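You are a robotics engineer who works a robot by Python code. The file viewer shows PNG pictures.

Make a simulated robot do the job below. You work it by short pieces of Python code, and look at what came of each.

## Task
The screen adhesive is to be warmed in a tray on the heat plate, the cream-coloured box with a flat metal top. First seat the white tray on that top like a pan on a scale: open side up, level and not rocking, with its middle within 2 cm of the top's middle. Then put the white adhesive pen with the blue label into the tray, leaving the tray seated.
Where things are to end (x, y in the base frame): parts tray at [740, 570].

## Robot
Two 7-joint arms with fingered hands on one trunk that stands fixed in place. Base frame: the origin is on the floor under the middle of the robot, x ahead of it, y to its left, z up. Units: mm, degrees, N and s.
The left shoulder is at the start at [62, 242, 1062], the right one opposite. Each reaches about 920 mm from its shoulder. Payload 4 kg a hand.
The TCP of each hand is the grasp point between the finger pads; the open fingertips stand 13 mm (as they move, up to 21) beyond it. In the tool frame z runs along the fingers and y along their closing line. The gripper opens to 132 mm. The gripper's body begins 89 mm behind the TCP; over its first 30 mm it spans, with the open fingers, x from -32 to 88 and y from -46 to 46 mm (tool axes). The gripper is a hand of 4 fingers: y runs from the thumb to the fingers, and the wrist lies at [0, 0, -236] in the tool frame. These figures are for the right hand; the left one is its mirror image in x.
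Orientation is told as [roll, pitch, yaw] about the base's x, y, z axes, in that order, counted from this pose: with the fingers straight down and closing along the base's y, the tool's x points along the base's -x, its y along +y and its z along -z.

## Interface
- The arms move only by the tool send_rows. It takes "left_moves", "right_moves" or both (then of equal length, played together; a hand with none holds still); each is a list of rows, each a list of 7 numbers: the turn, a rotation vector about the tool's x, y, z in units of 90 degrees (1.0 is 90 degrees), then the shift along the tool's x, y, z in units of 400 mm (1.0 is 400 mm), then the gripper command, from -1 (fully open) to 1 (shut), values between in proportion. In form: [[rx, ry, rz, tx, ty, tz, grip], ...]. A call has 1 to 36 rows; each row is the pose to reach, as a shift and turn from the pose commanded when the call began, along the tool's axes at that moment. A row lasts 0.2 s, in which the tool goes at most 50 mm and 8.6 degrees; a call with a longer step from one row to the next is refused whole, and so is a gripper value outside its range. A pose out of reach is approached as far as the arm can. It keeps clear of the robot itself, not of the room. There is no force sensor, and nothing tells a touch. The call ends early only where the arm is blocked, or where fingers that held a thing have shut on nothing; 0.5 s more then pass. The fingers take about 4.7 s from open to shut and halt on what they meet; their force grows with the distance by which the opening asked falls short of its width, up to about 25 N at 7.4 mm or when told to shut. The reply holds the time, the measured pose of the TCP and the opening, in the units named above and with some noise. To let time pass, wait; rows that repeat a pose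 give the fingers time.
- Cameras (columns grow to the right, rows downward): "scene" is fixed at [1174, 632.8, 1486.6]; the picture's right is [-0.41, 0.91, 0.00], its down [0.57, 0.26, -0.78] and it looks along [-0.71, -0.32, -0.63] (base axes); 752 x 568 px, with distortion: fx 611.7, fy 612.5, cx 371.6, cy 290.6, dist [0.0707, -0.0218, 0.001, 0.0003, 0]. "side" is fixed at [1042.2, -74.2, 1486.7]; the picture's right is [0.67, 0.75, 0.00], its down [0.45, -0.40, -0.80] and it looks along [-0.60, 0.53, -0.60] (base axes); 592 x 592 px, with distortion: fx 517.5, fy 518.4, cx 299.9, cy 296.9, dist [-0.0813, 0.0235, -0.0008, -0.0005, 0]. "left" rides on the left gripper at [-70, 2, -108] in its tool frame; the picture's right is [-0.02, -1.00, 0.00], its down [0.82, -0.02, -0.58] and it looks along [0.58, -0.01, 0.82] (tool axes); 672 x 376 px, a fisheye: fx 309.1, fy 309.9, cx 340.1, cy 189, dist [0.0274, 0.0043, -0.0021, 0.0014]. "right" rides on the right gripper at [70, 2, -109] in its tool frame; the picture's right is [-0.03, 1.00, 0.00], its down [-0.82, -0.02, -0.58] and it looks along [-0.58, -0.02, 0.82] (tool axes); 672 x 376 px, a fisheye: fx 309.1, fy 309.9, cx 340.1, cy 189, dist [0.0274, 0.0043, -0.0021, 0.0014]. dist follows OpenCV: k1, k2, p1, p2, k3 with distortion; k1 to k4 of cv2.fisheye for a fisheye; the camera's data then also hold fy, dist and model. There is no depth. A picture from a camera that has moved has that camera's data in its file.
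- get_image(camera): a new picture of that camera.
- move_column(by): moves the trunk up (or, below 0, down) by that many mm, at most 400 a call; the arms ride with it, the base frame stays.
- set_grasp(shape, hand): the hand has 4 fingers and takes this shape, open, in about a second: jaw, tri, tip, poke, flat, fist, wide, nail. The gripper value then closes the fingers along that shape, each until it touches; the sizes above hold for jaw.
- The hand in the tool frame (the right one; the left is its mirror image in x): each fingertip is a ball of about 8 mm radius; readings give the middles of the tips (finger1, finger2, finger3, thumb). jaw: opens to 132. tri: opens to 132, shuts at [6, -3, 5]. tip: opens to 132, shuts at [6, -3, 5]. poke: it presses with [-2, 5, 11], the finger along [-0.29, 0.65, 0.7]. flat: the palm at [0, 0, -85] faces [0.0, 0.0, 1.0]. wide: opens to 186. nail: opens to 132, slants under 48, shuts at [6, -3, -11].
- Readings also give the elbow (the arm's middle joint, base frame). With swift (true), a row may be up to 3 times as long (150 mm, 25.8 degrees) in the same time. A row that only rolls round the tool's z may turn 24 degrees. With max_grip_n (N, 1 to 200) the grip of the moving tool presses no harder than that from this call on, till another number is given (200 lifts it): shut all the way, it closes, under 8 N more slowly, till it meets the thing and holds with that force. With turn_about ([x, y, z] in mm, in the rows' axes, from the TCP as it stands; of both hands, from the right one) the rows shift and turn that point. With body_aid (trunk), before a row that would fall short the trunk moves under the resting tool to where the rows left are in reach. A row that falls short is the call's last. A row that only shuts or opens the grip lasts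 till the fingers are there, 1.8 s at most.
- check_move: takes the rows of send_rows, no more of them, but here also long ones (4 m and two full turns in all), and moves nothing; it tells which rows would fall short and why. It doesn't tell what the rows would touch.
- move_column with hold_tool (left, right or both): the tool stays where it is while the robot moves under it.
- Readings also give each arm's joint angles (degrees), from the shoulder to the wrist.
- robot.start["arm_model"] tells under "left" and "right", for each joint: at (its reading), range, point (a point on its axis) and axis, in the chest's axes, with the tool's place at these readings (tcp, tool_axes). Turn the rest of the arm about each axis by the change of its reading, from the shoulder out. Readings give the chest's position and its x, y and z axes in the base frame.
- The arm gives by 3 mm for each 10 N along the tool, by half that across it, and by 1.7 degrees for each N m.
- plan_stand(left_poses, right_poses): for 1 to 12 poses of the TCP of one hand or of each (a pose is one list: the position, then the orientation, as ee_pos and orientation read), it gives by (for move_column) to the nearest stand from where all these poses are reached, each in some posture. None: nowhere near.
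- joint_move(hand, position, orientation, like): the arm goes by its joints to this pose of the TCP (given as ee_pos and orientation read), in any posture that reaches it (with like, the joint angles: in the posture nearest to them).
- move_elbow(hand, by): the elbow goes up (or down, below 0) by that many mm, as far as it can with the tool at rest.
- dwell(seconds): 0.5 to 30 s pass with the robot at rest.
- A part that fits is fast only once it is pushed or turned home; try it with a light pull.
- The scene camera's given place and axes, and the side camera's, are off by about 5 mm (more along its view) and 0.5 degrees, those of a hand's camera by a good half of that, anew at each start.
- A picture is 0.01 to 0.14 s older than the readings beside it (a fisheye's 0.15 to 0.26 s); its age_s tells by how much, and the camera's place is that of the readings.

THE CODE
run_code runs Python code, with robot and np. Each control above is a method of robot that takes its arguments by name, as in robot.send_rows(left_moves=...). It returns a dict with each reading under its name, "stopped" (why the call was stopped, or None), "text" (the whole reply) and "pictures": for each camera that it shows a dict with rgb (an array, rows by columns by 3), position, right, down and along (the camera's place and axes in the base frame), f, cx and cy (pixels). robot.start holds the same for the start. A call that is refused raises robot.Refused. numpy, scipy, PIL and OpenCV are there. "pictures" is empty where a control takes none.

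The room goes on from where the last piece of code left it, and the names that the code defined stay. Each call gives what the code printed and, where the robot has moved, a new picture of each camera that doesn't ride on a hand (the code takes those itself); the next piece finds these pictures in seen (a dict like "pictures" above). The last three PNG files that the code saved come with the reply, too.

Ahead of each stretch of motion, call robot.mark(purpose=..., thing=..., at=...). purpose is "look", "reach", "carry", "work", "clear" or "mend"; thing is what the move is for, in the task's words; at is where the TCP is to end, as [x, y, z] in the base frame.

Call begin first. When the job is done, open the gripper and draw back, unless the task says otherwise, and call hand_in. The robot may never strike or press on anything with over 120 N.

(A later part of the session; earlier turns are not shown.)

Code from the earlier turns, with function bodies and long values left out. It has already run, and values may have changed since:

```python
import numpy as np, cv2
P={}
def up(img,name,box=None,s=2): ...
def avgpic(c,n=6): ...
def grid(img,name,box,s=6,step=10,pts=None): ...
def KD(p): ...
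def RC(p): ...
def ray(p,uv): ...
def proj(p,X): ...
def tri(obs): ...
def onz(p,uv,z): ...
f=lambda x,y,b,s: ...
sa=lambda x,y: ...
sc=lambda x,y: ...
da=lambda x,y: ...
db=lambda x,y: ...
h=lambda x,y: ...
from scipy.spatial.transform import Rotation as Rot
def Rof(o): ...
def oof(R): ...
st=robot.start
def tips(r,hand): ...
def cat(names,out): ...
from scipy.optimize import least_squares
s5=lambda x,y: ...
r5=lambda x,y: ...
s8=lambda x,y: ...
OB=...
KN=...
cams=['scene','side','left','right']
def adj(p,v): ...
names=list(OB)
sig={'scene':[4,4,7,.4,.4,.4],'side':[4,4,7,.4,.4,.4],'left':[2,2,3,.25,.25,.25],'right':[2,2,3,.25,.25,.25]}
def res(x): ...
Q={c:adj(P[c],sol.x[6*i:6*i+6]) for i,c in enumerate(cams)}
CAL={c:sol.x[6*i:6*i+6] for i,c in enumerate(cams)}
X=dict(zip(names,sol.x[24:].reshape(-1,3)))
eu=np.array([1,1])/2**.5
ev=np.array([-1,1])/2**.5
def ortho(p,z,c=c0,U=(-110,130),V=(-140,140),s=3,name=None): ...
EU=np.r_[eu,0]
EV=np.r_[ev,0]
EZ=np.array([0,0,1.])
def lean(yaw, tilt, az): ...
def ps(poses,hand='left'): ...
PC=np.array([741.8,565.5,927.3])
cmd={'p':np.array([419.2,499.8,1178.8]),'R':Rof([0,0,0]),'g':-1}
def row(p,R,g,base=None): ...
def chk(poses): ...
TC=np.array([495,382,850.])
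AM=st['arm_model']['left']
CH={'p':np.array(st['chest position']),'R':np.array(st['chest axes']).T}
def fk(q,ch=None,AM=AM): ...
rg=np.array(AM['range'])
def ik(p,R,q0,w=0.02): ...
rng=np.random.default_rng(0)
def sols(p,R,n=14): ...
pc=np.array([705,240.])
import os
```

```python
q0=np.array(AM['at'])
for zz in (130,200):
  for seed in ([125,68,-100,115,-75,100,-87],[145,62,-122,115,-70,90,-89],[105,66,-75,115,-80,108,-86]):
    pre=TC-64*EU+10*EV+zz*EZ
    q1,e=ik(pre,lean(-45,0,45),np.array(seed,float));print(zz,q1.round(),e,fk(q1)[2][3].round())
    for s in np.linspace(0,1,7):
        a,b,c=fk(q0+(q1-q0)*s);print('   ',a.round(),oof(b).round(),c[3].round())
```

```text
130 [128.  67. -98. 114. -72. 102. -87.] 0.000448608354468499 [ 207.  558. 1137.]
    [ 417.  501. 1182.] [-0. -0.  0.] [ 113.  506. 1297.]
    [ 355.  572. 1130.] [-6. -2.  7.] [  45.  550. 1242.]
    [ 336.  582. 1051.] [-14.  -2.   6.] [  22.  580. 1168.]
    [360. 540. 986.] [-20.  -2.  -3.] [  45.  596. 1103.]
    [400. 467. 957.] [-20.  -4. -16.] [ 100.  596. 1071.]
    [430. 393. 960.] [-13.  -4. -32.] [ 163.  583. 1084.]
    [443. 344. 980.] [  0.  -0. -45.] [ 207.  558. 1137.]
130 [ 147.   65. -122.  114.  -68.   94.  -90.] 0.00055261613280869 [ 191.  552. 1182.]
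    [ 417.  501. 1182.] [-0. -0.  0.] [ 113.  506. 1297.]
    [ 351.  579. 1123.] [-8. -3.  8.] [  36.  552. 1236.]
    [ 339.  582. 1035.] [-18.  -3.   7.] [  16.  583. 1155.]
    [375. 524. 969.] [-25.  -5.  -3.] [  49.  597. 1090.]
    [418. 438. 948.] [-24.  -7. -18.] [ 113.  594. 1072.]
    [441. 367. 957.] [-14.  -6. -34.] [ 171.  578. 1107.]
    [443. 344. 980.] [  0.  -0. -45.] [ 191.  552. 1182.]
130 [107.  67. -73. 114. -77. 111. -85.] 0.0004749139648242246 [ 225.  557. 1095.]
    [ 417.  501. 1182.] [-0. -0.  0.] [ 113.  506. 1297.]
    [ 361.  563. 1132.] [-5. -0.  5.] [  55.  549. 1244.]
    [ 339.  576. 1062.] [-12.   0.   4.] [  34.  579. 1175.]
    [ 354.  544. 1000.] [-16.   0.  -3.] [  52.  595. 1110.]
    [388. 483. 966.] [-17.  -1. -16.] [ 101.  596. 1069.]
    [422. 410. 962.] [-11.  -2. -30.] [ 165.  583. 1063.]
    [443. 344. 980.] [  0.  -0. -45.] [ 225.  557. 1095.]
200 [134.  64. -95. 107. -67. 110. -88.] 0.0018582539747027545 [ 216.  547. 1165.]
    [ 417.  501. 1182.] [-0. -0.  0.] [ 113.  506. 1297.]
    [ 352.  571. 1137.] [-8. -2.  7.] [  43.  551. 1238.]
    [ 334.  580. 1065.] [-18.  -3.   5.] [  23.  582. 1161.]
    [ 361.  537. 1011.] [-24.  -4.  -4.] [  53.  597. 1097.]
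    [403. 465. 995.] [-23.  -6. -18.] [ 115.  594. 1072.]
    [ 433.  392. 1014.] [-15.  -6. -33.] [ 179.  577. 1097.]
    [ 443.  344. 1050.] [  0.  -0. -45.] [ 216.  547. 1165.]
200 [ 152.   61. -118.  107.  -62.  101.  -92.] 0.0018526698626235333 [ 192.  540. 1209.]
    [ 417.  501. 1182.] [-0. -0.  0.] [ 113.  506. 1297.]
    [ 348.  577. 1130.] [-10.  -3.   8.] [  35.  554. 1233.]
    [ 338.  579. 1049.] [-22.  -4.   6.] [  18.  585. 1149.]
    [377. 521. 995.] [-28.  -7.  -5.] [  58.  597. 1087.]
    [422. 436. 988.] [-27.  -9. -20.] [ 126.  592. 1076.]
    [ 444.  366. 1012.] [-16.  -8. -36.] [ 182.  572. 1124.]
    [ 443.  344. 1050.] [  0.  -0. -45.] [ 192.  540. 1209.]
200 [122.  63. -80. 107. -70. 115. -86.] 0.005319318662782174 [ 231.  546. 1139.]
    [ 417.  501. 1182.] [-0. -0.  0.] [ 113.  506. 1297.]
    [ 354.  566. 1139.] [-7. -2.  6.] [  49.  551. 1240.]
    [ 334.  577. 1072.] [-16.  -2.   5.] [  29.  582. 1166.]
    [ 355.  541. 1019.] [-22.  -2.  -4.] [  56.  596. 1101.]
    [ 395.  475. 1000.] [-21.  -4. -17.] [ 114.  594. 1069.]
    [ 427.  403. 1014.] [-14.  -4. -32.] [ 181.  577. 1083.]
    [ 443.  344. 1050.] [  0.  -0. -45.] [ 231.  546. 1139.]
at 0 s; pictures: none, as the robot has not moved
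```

```python
GV=25.
Rg=lean(-45,4,45)
G=TC-63.7*EU+GV*EV+18*EZ
pre=G+125*EZ
q1,e=ik(pre,Rg,np.array([135,66,-103,112,-69,101,-88.]));print(q1.round(),e)
fl=lambda v:[round(float(x),2) for x in v]
def show(r):
    print(r['stopped'],{k:r[k] for k in ('clock','left_ee_pos','left_orientation','left_opening','left_fingertips','left_joint angles','left_elbow','chest position') if k in r})
robot.mark(purpose='reach',thing='white tray',at=fl(G))
r=robot.joint_move(hand='left',position=fl(pre),orientation=fl(oof(Rg)),like=fl(q1))
print(r['text'])
cmd.update(p=pre.copy(),R=Rg.copy())
L1=avgpic('left',4)
up(L1['rgb'],'a.png',None,2)
ortho(adj(L1,CAL['left']),872.4,name='b.png')
```

```text
[ 136.   69. -104.  117.  -73.  102.  -87.] 0.0008790280296537479
clock: 6.7
left_ee_pos: [432.7, 356.3, 992.2]
left_orientation: [3.9, 0.0, -44.9]
left_opening: 132.0
left_shape: jaw
left_fingertips: [[-17.5, 74.0, 5.2], [17.3, 74.0, 5.4], [18.4, -74.1, 5.4], [-17.2, -74.6, 4.8]]
left_joint angles: [130.8, 69.4, -97.4, 117.0, -73.9, 104.9, -86.5]
left_elbow: [195.5, 563.4, 1136.3]
right_ee_pos: [464.4, 77.8, 1102.5]
right_orientation: [0.0, 0.2, 0.1]
right_opening: 131.9
right_shape: jaw
right_fingertips: [[18.1, 74.1, 4.8], [-17.9, 74.1, 5.1], [-18.0, -74.1, 5.4], [17.7, -74.6, 4.8]]
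right_joint angles: [119.6, -1.1, -68.5, 72.8, 104.8, -115.1, -8.9]
right_elbow: [392.7, -207.2, 1194.6]
trunk travel left (down, up): [-291.0, 465.0]
chest position: [43.0, 1.0, 1064.6]
chest axes: [[0.9864, 0.0002, -0.1641], [-0.0002, 1.0, -0.0001], [0.1641, 0.0001, 0.9864]]
at 7 s; pictures: scene, side, a.png, b.png
```

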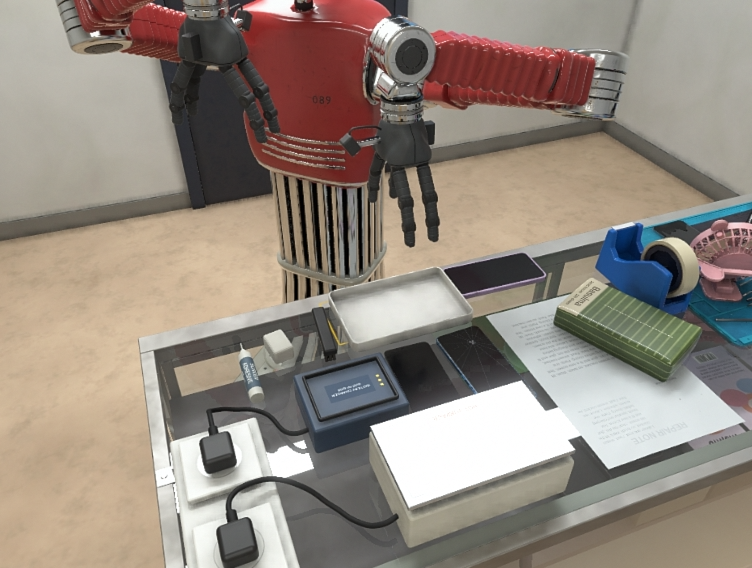

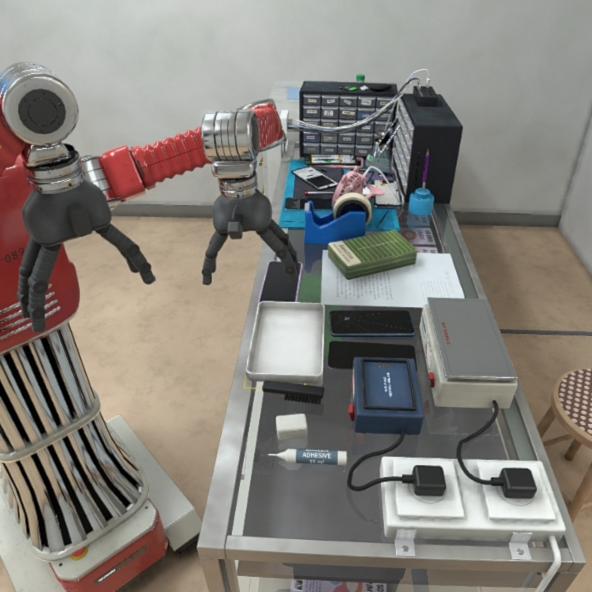

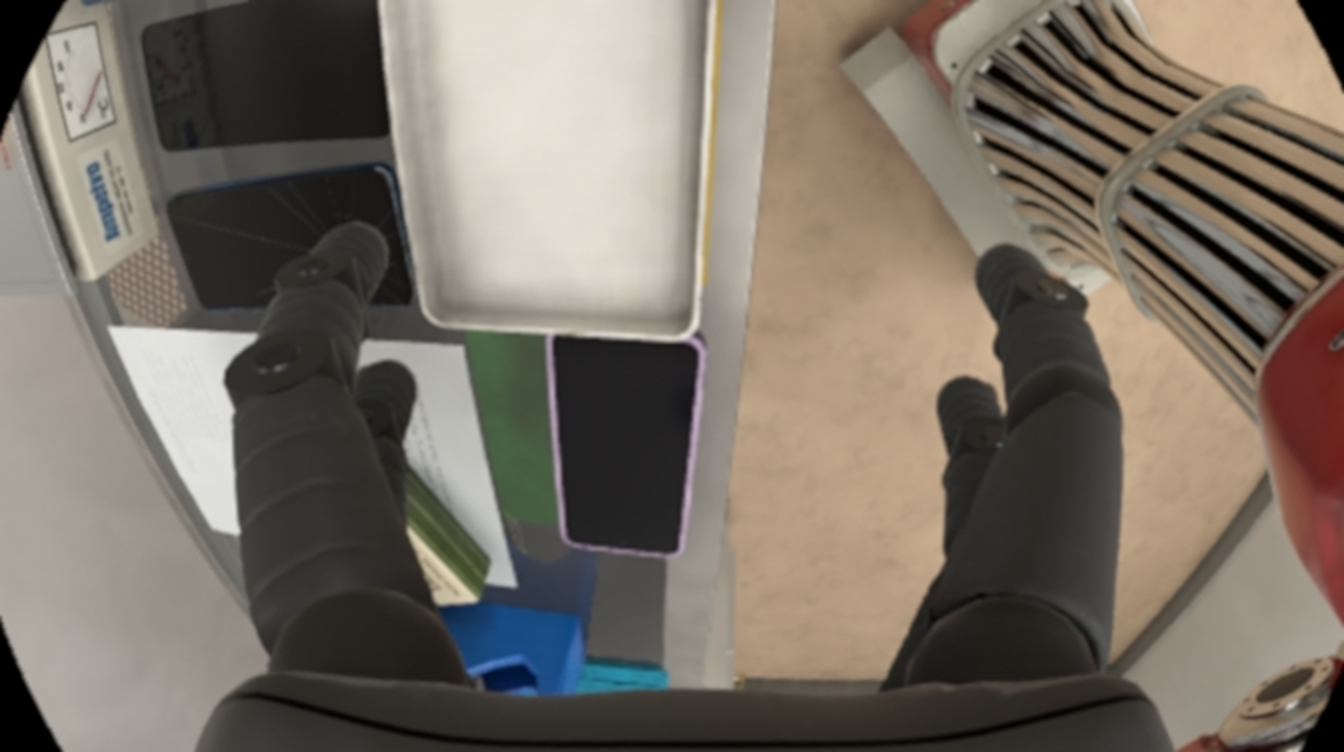

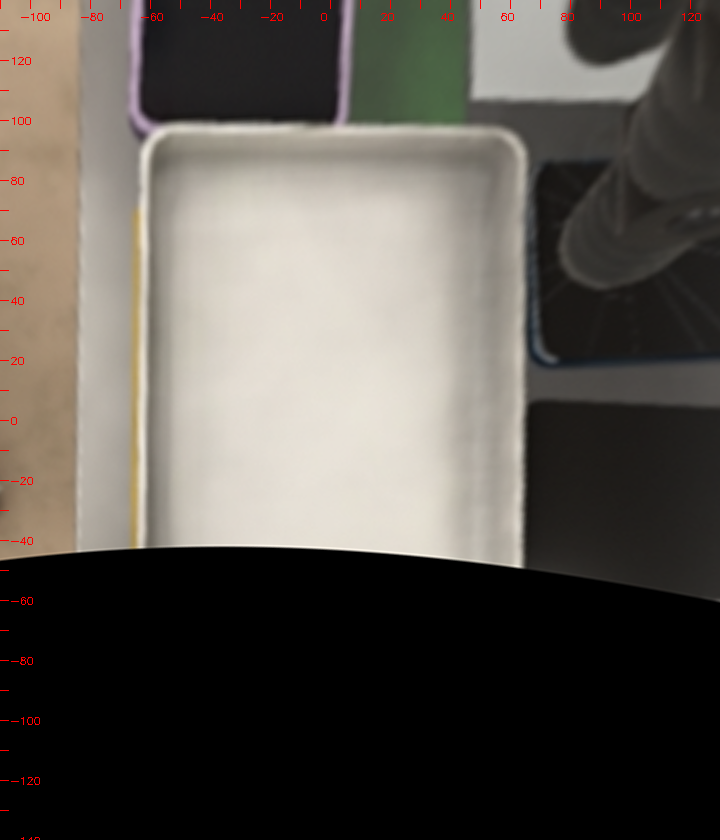

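```python
from scipy.spatial.transform import Slerp
from scipy.interpolate import CubicSpline, PchipInterpolator
gof=lambda mm:1-2*mm/132.
def line(p,R,g,n,ease=True,gs=None,base=None):
    b=base or cmd
    sl=Slerp([0,1],Rot.from_matrix([b['R'],R]));out=[]
    for i in range(1,n+1):
        t=i/n;s=t*t*(3-2*t) if ease else t
        out.append((b['p']+(np.array(p)-b['p'])*s,sl(s).as_matrix(),b['g']+(g-b['g'])*t if gs is None else g))
    return out
def rows(path): return [row(*x) for x in path]
def send(path,**kw):
    r=robot.send_rows(left_moves=rows(path),**kw)
    cmd.update(p=np.array(path[-1][0],float),R=path[-1][1],g=path[-1][2]);show(r)
    print('cmd',cmd['p'].round(1),oof(cmd['R']).round(1))
    if r['stopped'] or 'short' in r['text']: print(r['text'])
    return r
G=TC-62.7*EU+GV*EV+18*EZ
g=G-TC
print(chk([(G,Rg),(G+105*EZ,Rg),(PC+g+20*EZ-120*EU,lean(-45,6,45)),(PC+g+15*EZ,lean(-45,6,45)),(PC+g,lean(-45,4,45))]))
robot.mark(purpose='reach',thing='white tray',at=fl(G))
r=send(line(G+30*EZ,Rg,gof(20),19,gs=1))
L2=avgpic('left',4)
up(L2['rgb'],'a.png',None,2)
ortho(adj(L2,CAL['left']),872.4,name='b.png')
```

```text
every row is in reach
left fingertips at the last pose, as now bent (base frame): [[745.0, 579.0, 945.0], [720.0, 604.0, 945.0], [615.0, 500.0, 935.0], [641.0, 474.0, 935.0]]
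None {'clock': 13.0, 'left_ee_pos': [433.3, 354.6, 898.2], 'left_orientation': [3.9, 0.0, -44.9], 'left_opening': 20.0, 'left_fingertips': [[-18.2, 16.9, 4.8], [18.5, 16.9, 4.7], [17.9, -16.7, 5.1], [-17.8, -18.1, 5.2]], 'left_joint angles': [122.4, 72.9, -103.0, 123.0, -83.4, 94.3, -85.5], 'left_elbow': [187.1, 572.3, 1110.3], 'chest position': [43.0, 1.0, 1064.7]}
cmd [433.  355.3 898. ] [  4.   0. -45.]
at 13 s; pictures: scene, side, a.png, b.png
```

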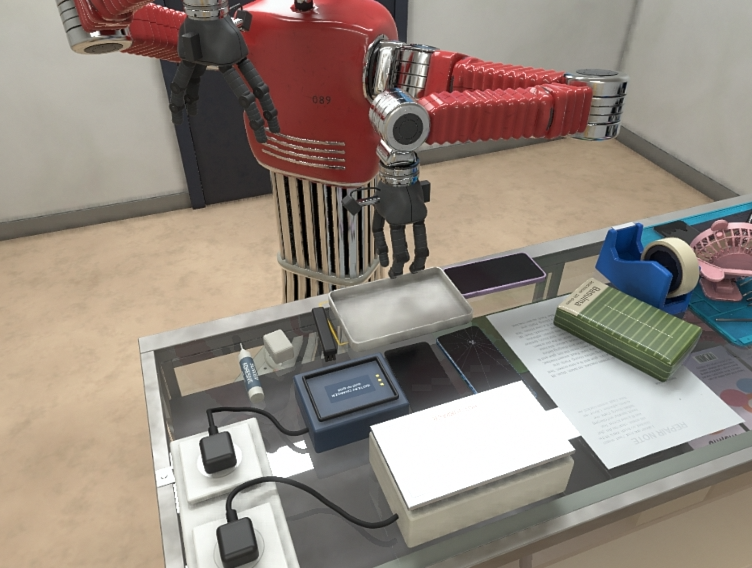

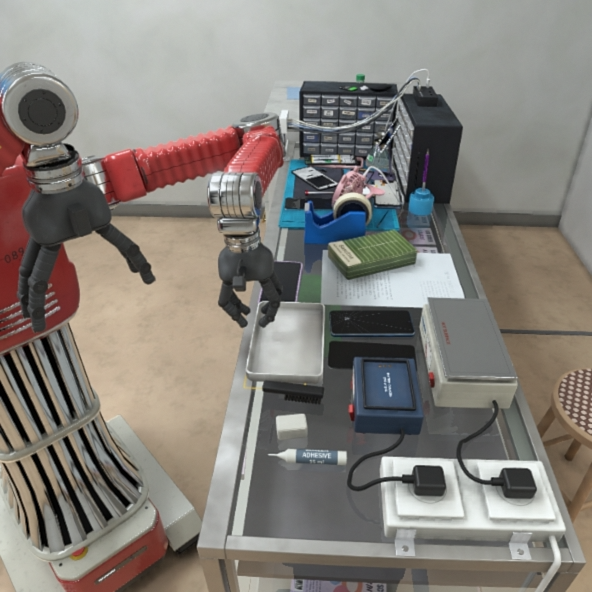

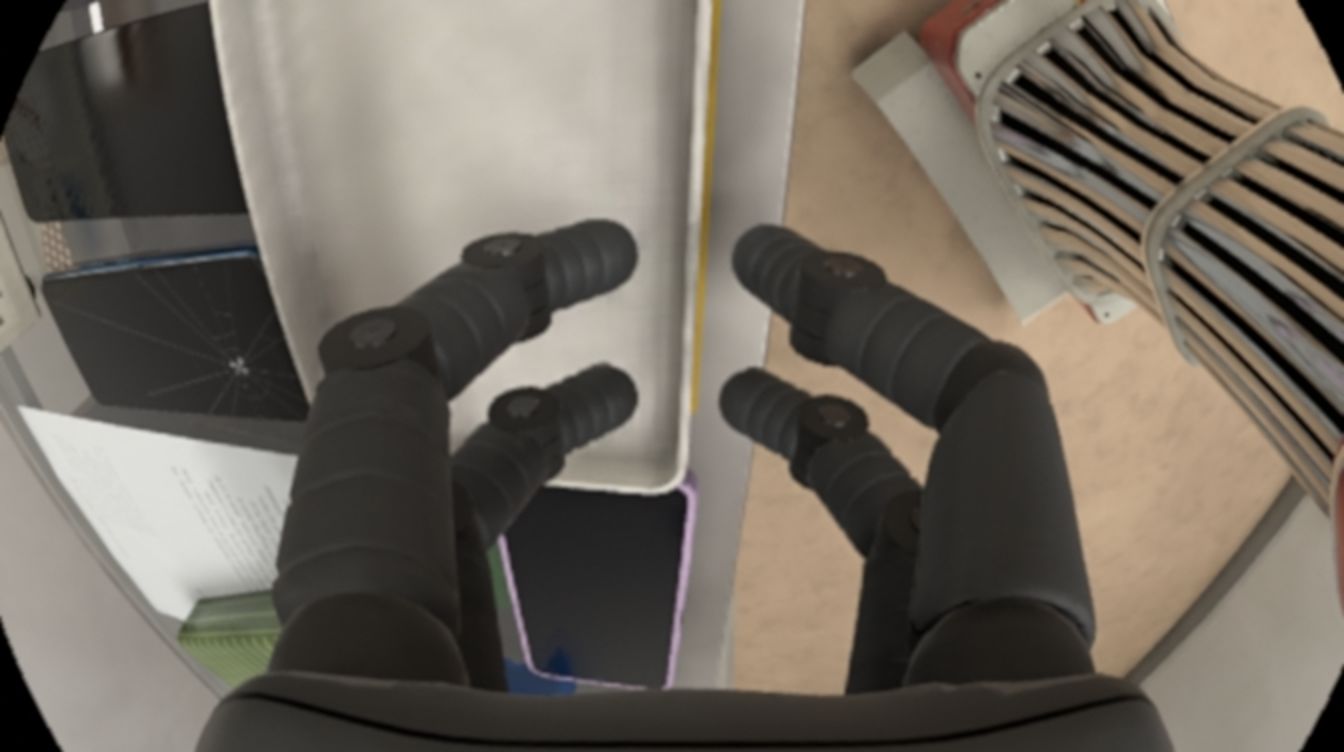

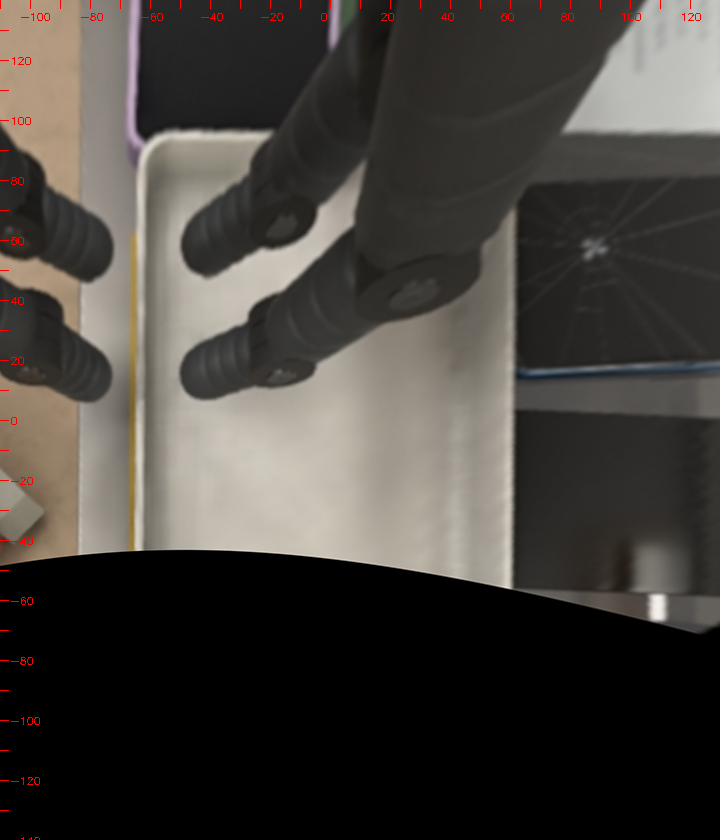

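```python
RD2=r
S2=avgpic('scene',4);D2=avgpic('side',4)
T2=tips(r,'left')
grid(L2['rgb'],'a.png',(0,90,420,270),4,pts=proj(adj(L2,CAL['left']),np.vstack([T2,X['crack'],X['tray4'],X['tray3'],X['paper']])))
grid(L1['rgb'],'b.png',(0,110,400,310),4,pts=proj(adj(L1,CAL['left']),np.vstack([X['crack'],X['tray4'],X['tray3'],X['paper'],X['plate4']])))
grid(S2['rgb'],'t1.png',(360,230,450,300),9,pts=proj(adj(S2,CAL['scene']),T2));grid(D2['rgb'],'t2.png',(210,280,300,350),9,pts=proj(adj(D2,CAL['side']),T2))
cat(['t1.png','t2.png'],'c.png');os.remove('t1.png');os.remove('t2.png')
print(L1['position'],L2['position'])
```

```text
[ 479.   302.1 1101.3] [ 478.5  302.1 1006.2]
at 13 s; pictures: a.png, b.png, c.png
```

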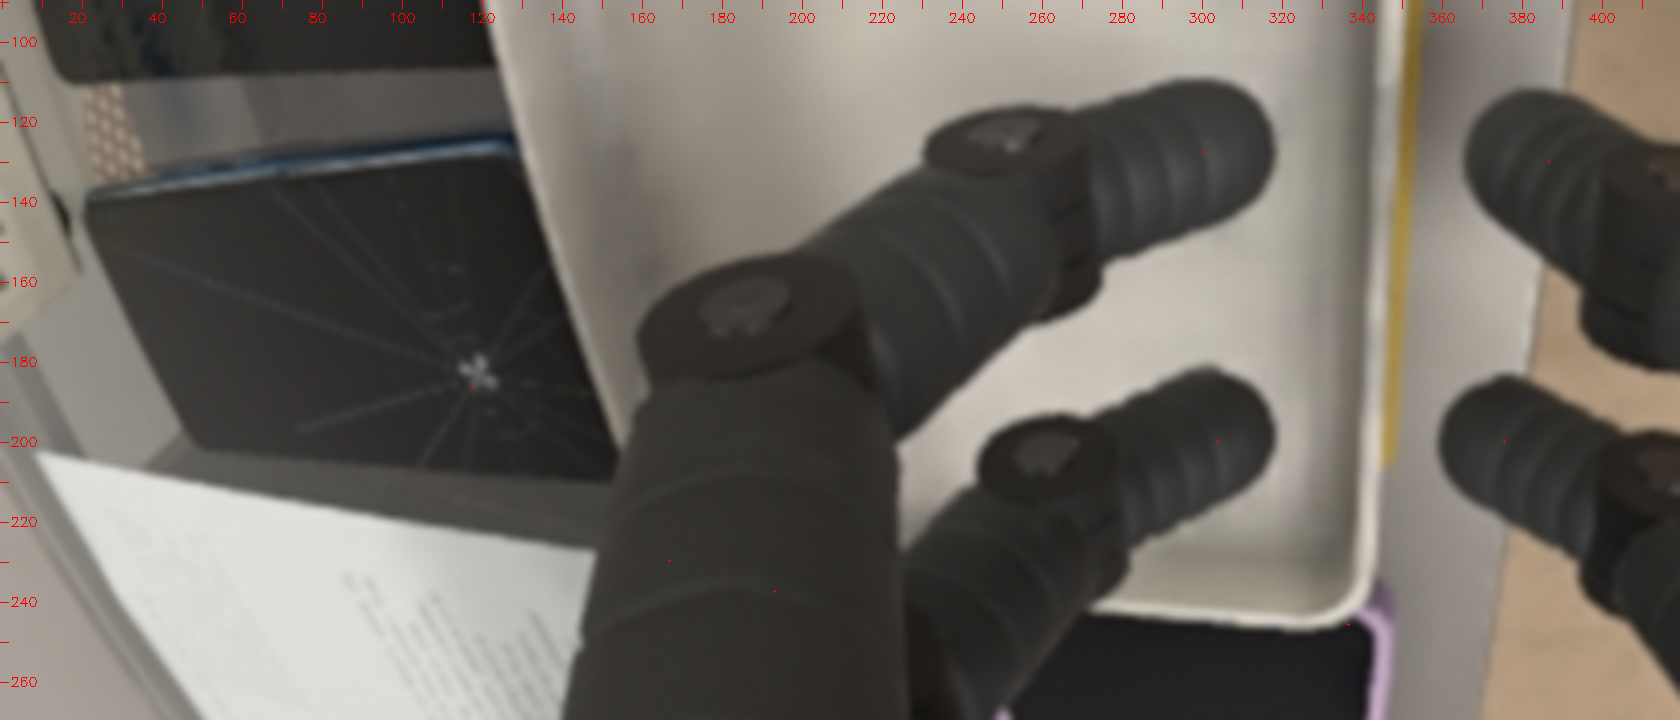

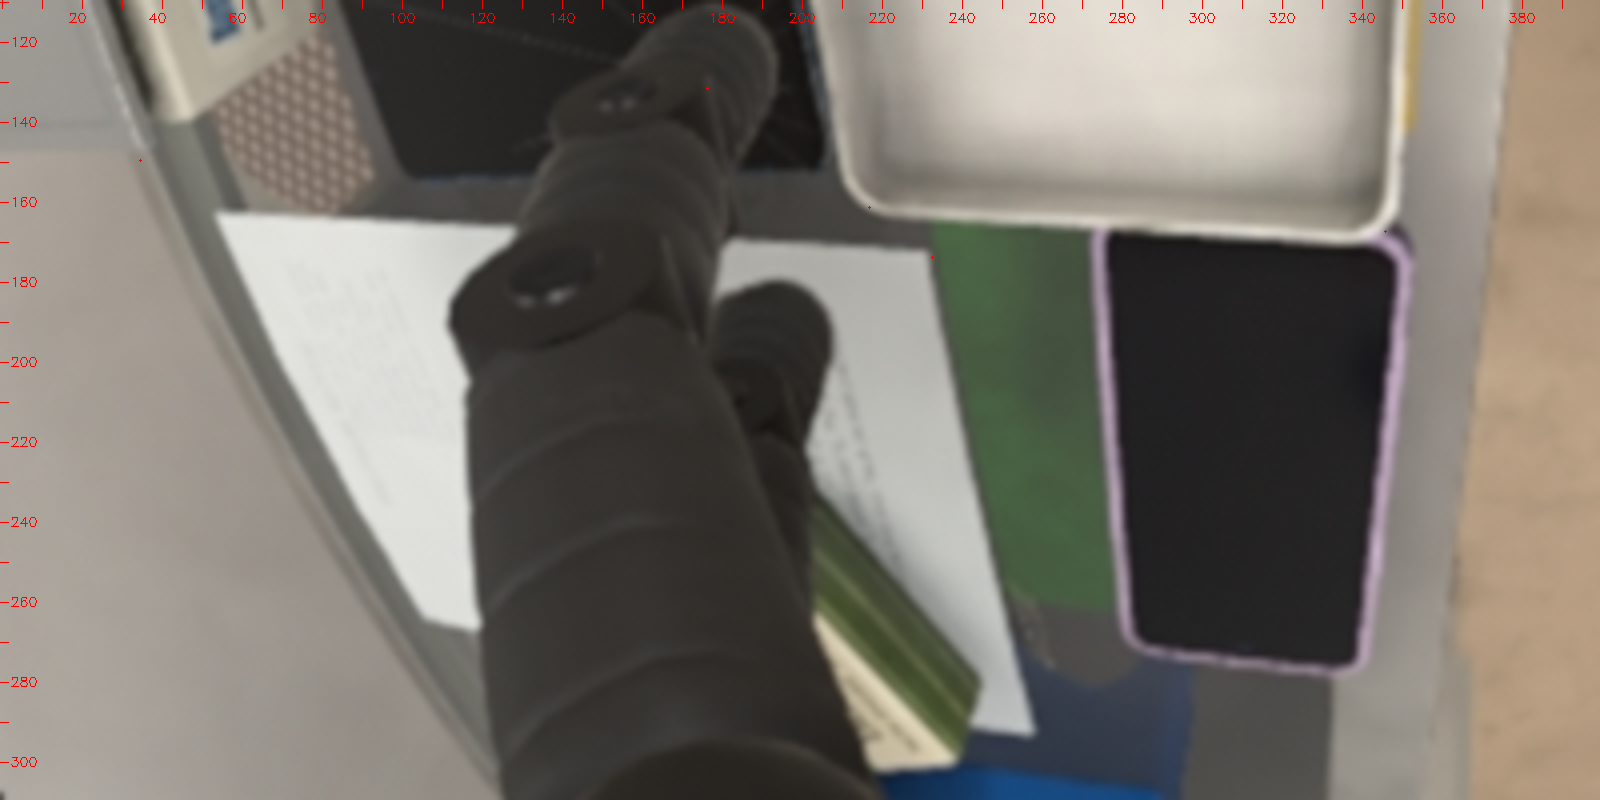

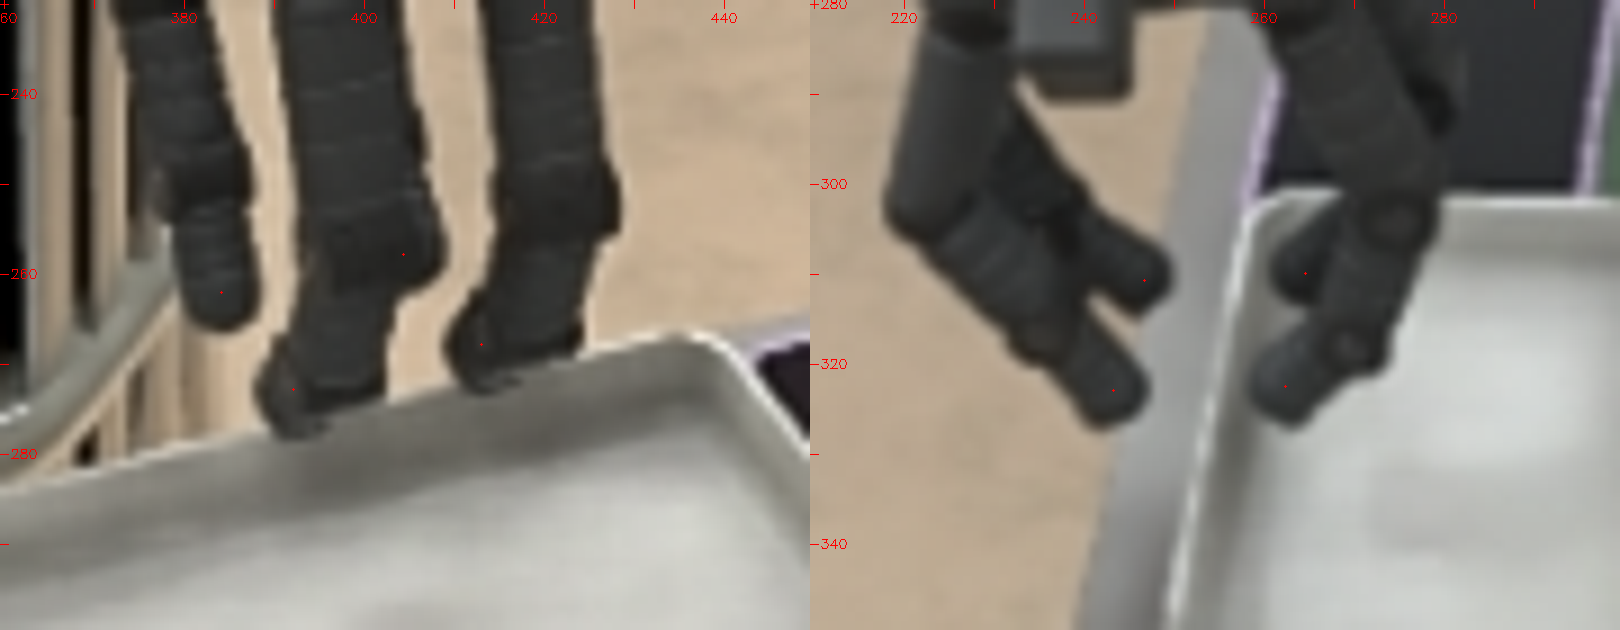

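```python
l2=lambda x,y:f(x,y,(0,90),4); l1=lambda x,y:f(x,y,(0,110),4)
P['l1']=L1;P['l2']=L2
camof={'scene':0,'side':1,'left':2,'right':3,'l1':2,'l2':2}
OB['crack'].append(('l2',l2(478,373)))
OB['paper'].append(('l1',l1(928,251)))
OB['paper2']=[('l1',l1(215,212)),('l2',l2(35,452)),('right',r5(1259,936)),('scene',(608.7,468.7))]
OB['tray3'].append(('l1',l1(860,203)))
OB['tray4']+=[('l1',l1(1386,226)),('l2',l2(1352,606))]
OB['yellow2']=[('l1',l1(1409,128)),('l2',l2(1388,462)),('right',r5(914,117))]
OB['plate4'].append(('l1',l1(143,149)))
KN+=[('scene',T2[3],f(221,292,(360,230),9)),('side',T2[3],f(1111-810,392,(210,280),9)),('side',T2[2],f(1135-810,277,(210,280),9)),('side',T2[0],f(1287-810,392,(210,280),9)),
('l2',T2[0],l2(1201,153)),('l2',T2[1],l2(1214,436)),('l2',T2[2],l2(1501,440)),('l2',T2[3],l2(1538,162))]
def bundle():
    global Q,CAL,X,names
    names=list(OB)
    X0=np.array([tri([(P[c],u) for c,u in OB[n]])[0] for n in names])
    def res(x):
        Q={c:adj(P[c],x[6*i:6*i+6]) for c,i in camof.items()};X=x[24:].reshape(-1,3);r=[]
        for i,c in enumerate(cams): r+=list(x[6*i:6*i+6]/sig[c])
        for n,Xi in zip(names,X):
            for c,u in OB[n]: r+=list((proj(Q[c],Xi)[0]-u)/(1.0 if 'tray' in n or 'tab' in n else .5)/(1.8 if c[0]=='l' and c!='left' else 1))
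        for c,Xi,u in KN: r+=list((proj(Q[c],Xi)[0]-u)/(2.5 if c[0]=='l' else 1.0))
        z=X[:4,2]; r+=list((z-z.mean())/.5)
        z=np.array([X[names.index(n),2] for n in('paper','paper2','yellow','yellow2')]); r+=list((z-z.mean())/.5)
        return np.array(r)
    sol=least_squares(res,np.r_[np.zeros(24),X0.ravel()],loss='soft_l1',f_scale=2)
    print(sol.x[:24].reshape(4,6).round(2),sol.cost)
    Q={c:adj(P[c],sol.x[6*i:6*i+6]) for c,i in camof.items()}
    CAL={c:sol.x[6*i:6*i+6] for i,c in enumerate(cams)}
    X=dict(zip(names,sol.x[24:].reshape(-1,3)))
    for n in names:print(n,X[n].round(1),[(c,(proj(Q[c],X[n])[0]-u).round(1).tolist()) for c,u in OB[n]])
    print(np.mean([X['plate%d'%i] for i in (1,2,3,4)],0),np.mean([X['tray%d'%i] for i in (1,2,3,4)],0))
bundle()
for z in (870,872):
    print(z,[((onz(Q['l2'],l2(*uv),z)-TC)@np.array([EU,EV]).T).round(1) for uv in [(1390,10),(1378,300),(1368,540),(488,10),(615,440)]])
```

```text
[[  0.86   2.78 -10.51   0.32  -0.32  -0.14]
 [ -2.35   1.33   3.07  -0.12  -0.06  -0.28]
 [ -0.1    0.95  -3.82   0.07  -0.16   0.34]
 [ -2.01  -0.34   0.9    0.08  -0.02   0.04]] 17.099792480473916
plate1 [774.1 455.5 927. ] [('scene', [0.1, -0.2]), ('side', [0.1, 0.2])]
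plate2 [851.1 533.1 927.2] [('scene', [0.1, 0.1]), ('side', [-0.1, 0.2])]
plate3 [710.1 673.6 926.9] [('scene', [-0.1, -0.1]), ('side', [0.2, -0.2])]
plate4 [634.6 596.9 927.1] [('scene', [-0.3, 0.4]), ('side', [-0.2, -0.2]), ('right', [0.7, 0.0]), ('l1', [0.1, -0.1])]
crack [520.8 508.5 857.4] [('scene', [0.0, 0.1]), ('side', [-0.3, 0.2]), ('right', [-0.1, 0.1]), ('l2', [-0.2, 0.5])]
paper [448.5 509.9 850. ] [('scene', [0.0, -0.3]), ('side', [0.3, -0.1]), ('left', [-0.1, -0.0]), ('right', [-0.2, 0.2]), ('l1', [0.5, -0.0])]
yellow [527.1 256.4 850.1] [('scene', [0.3, 0.3]), ('side', [-0.2, -0.1]), ('right', [-0.2, 0.1])]
pentip [664.1 197.3 860.1] [('scene', [-0.2, -0.0]), ('side', [0.2, -0.2]), ('right', [-0.1, -0.2])]
tray1 [519.8 271.5 871.8] [('scene', [0.3, -0.2]), ('side', [0.1, 0.0]), ('right', [-0.2, 0.1])]
tray2 [606.9 356.8 873. ] [('scene', [0.1, -0.2]), ('side', [0.1, 0.2])]
tray3 [470.7 492.  872.8] [('scene', [-0.1, 0.0]), ('side', [-0.6, -0.2]), ('left', [-0.5, -0.8]), ('right', [0.6, 0.0]), ('l1', [1.6, -0.6])]
tray4 [384.6 405.9 870.7] [('scene', [-0.3, 0.3]), ('side', [0.2, 0.6]), ('left', [0.5, 0.7]), ('right', [-0.2, -0.3]), ('l1', [-0.4, -0.5]), ('l2', [-1.3, 1.3])]
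tabcorner [708.1  45.3 849.2] [('scene', [-0.4, 0.1]), ('side', [-0.4, -0.0]), ('right', [0.7, -0.1])]
paper2 [658.2 719.9 850. ] [('l1', [1.0, 0.5]), ('l2', [-0.9, 0.3]), ('right', [-0.1, 0.1]), ('scene', [-0.1, 0.1])]
yellow2 [391.5 392.7 850. ] [('l1', [0.5, -0.5]), ('l2', [-0.5, 0.3]), ('right', [0.0, -0.1])]
[742.48158455 564.76303726 927.03599128] [495.51510733 381.54829447 872.07246723]
870 [array([-63.5,  -1.8]), array([-63.7,  37.7]), array([-64.,  80.]), array([64.7, -3.6]), array([65.6, 73.1])]
872 [array([-63.6,  -2.5]), array([-63.8,  36.5]), array([-64. ,  78.1]), array([62.8, -4.2]), array([63.7, 71.3])]
at 13 s; pictures: none, as the robot has not moved
```

```python
G=TC-63.8*EU+GV*EV+17.5*EZ
TC0=np.array([495.5,381.5,850]);PC=np.array([742.5,564.8,927.0])
robot.mark(purpose='reach',thing='white tray',at=fl(G))
path=line(G,Rg,gof(20),5)+[(G,Rg,1.0)]
r=send(path)
L3=avgpic('left',4)
up(L3['rgb'],'a.png',None,2)
ortho(adj(L3,CAL['left']),872,name='b.png')
```

```text
None {'clock': 15.9, 'left_ee_pos': [433.1, 354.4, 867.5], 'left_orientation': [3.9, 0.0, -44.9], 'left_opening': 0.1, 'left_fingertips': [[-18.5, 7.4, 3.7], [18.7, 4.9, 4.8], [17.5, -6.5, 4.1], [-18.0, -5.9, 4.1]], 'left_joint angles': [119.0, 73.6, -104.3, 124.1, -86.9, 91.0, -85.1], 'left_elbow': [187.5, 572.3, 1097.8], 'chest position': [43.0, 1.0, 1064.7]}
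cmd [432.2 354.6 867.5] [  4.   0. -45.]
at 16 s; pictures: scene, side, a.png, b.png
```

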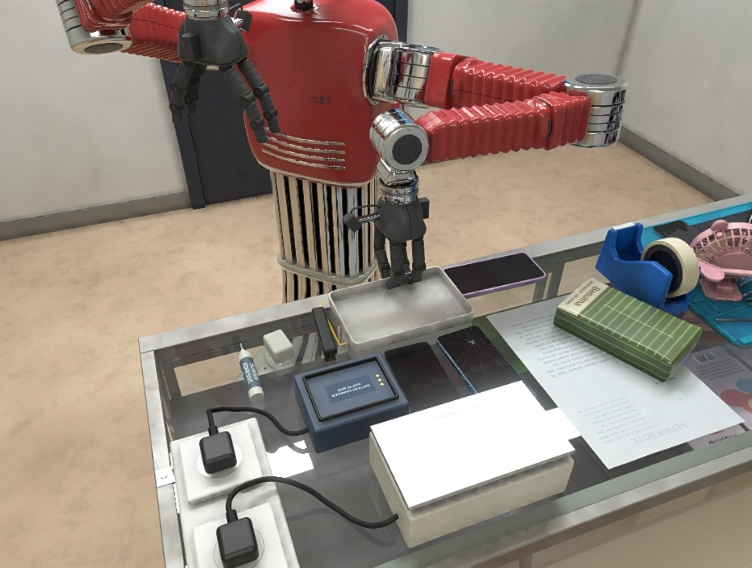

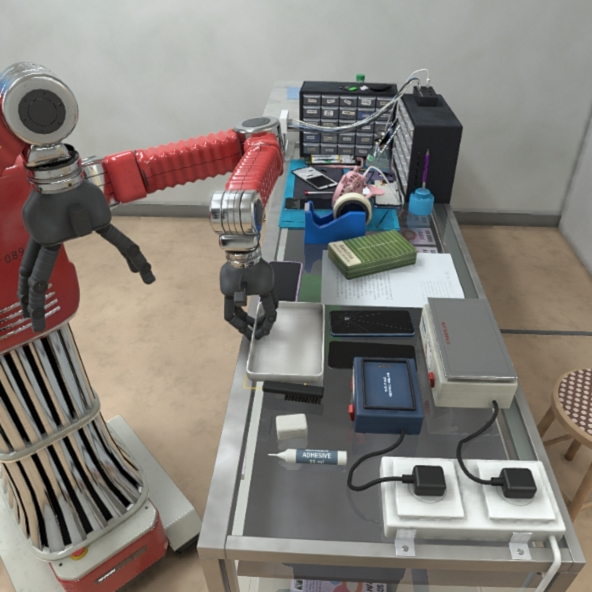

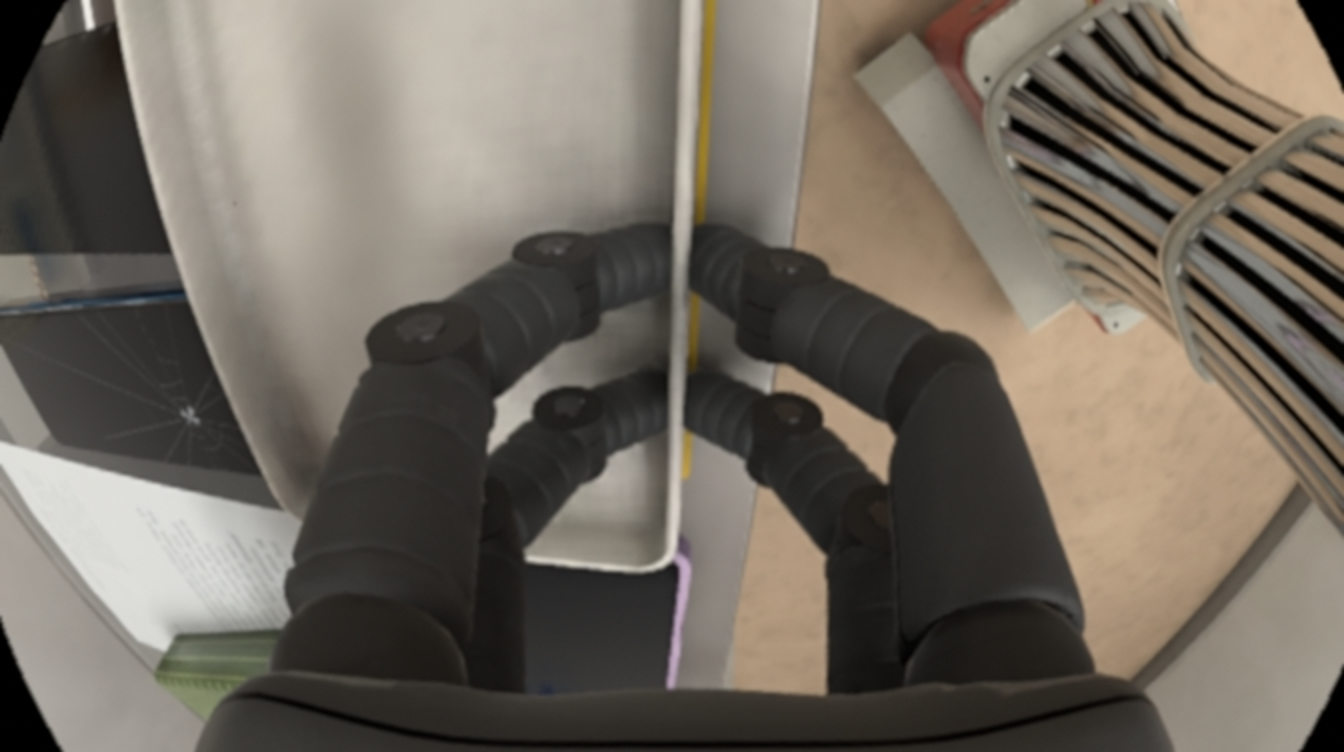

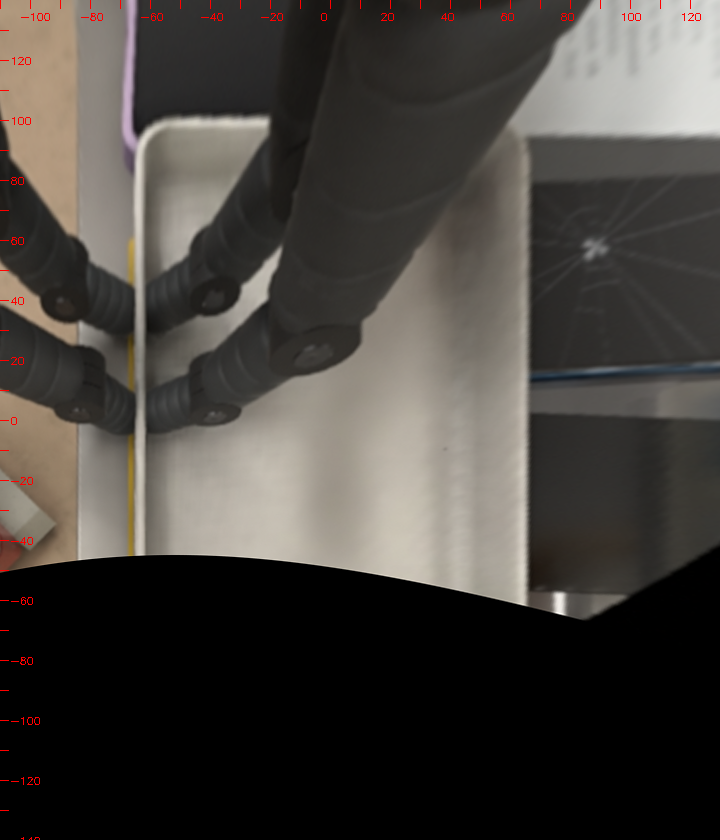

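```python
gofs=G-TC0
robot.mark(purpose='carry',thing='white tray',at=fl(PC+gofs))
r=send(line(G+40*EZ,lean(-45,5,45),1.0,6))
RD4=r
L4=avgpic('left',4);S4=avgpic('scene',4);D4=avgpic('side',4)
up(L4['rgb'],'a.png',None,2)
grid(S4['rgb'],'b.png',(300,220,500,380),6)
grid(D4['rgb'],'c.png',(210,260,350,410),6)
```

```text
None {'clock': 17.5, 'left_ee_pos': [432.5, 353.8, 908.1], 'left_orientation': [5.2, 0.1, -45.0], 'left_opening': 0.1, 'left_fingertips': [[-18.5, 7.4, 3.7], [18.7, 4.9, 4.8], [17.5, -6.5, 4.1], [-18.0, -5.9, 4.1]], 'left_joint angles': [124.1, 72.5, -103.3, 123.5, -83.3, 95.2, -84.8], 'left_elbow': [185.7, 569.2, 1111.4], 'chest position': [43.5, 0.4, 1064.8]}
cmd [432.2 354.6 907.5] [  5.   0. -45.]
at 18 s; pictures: scene, side, a.png, b.png, c.png
```

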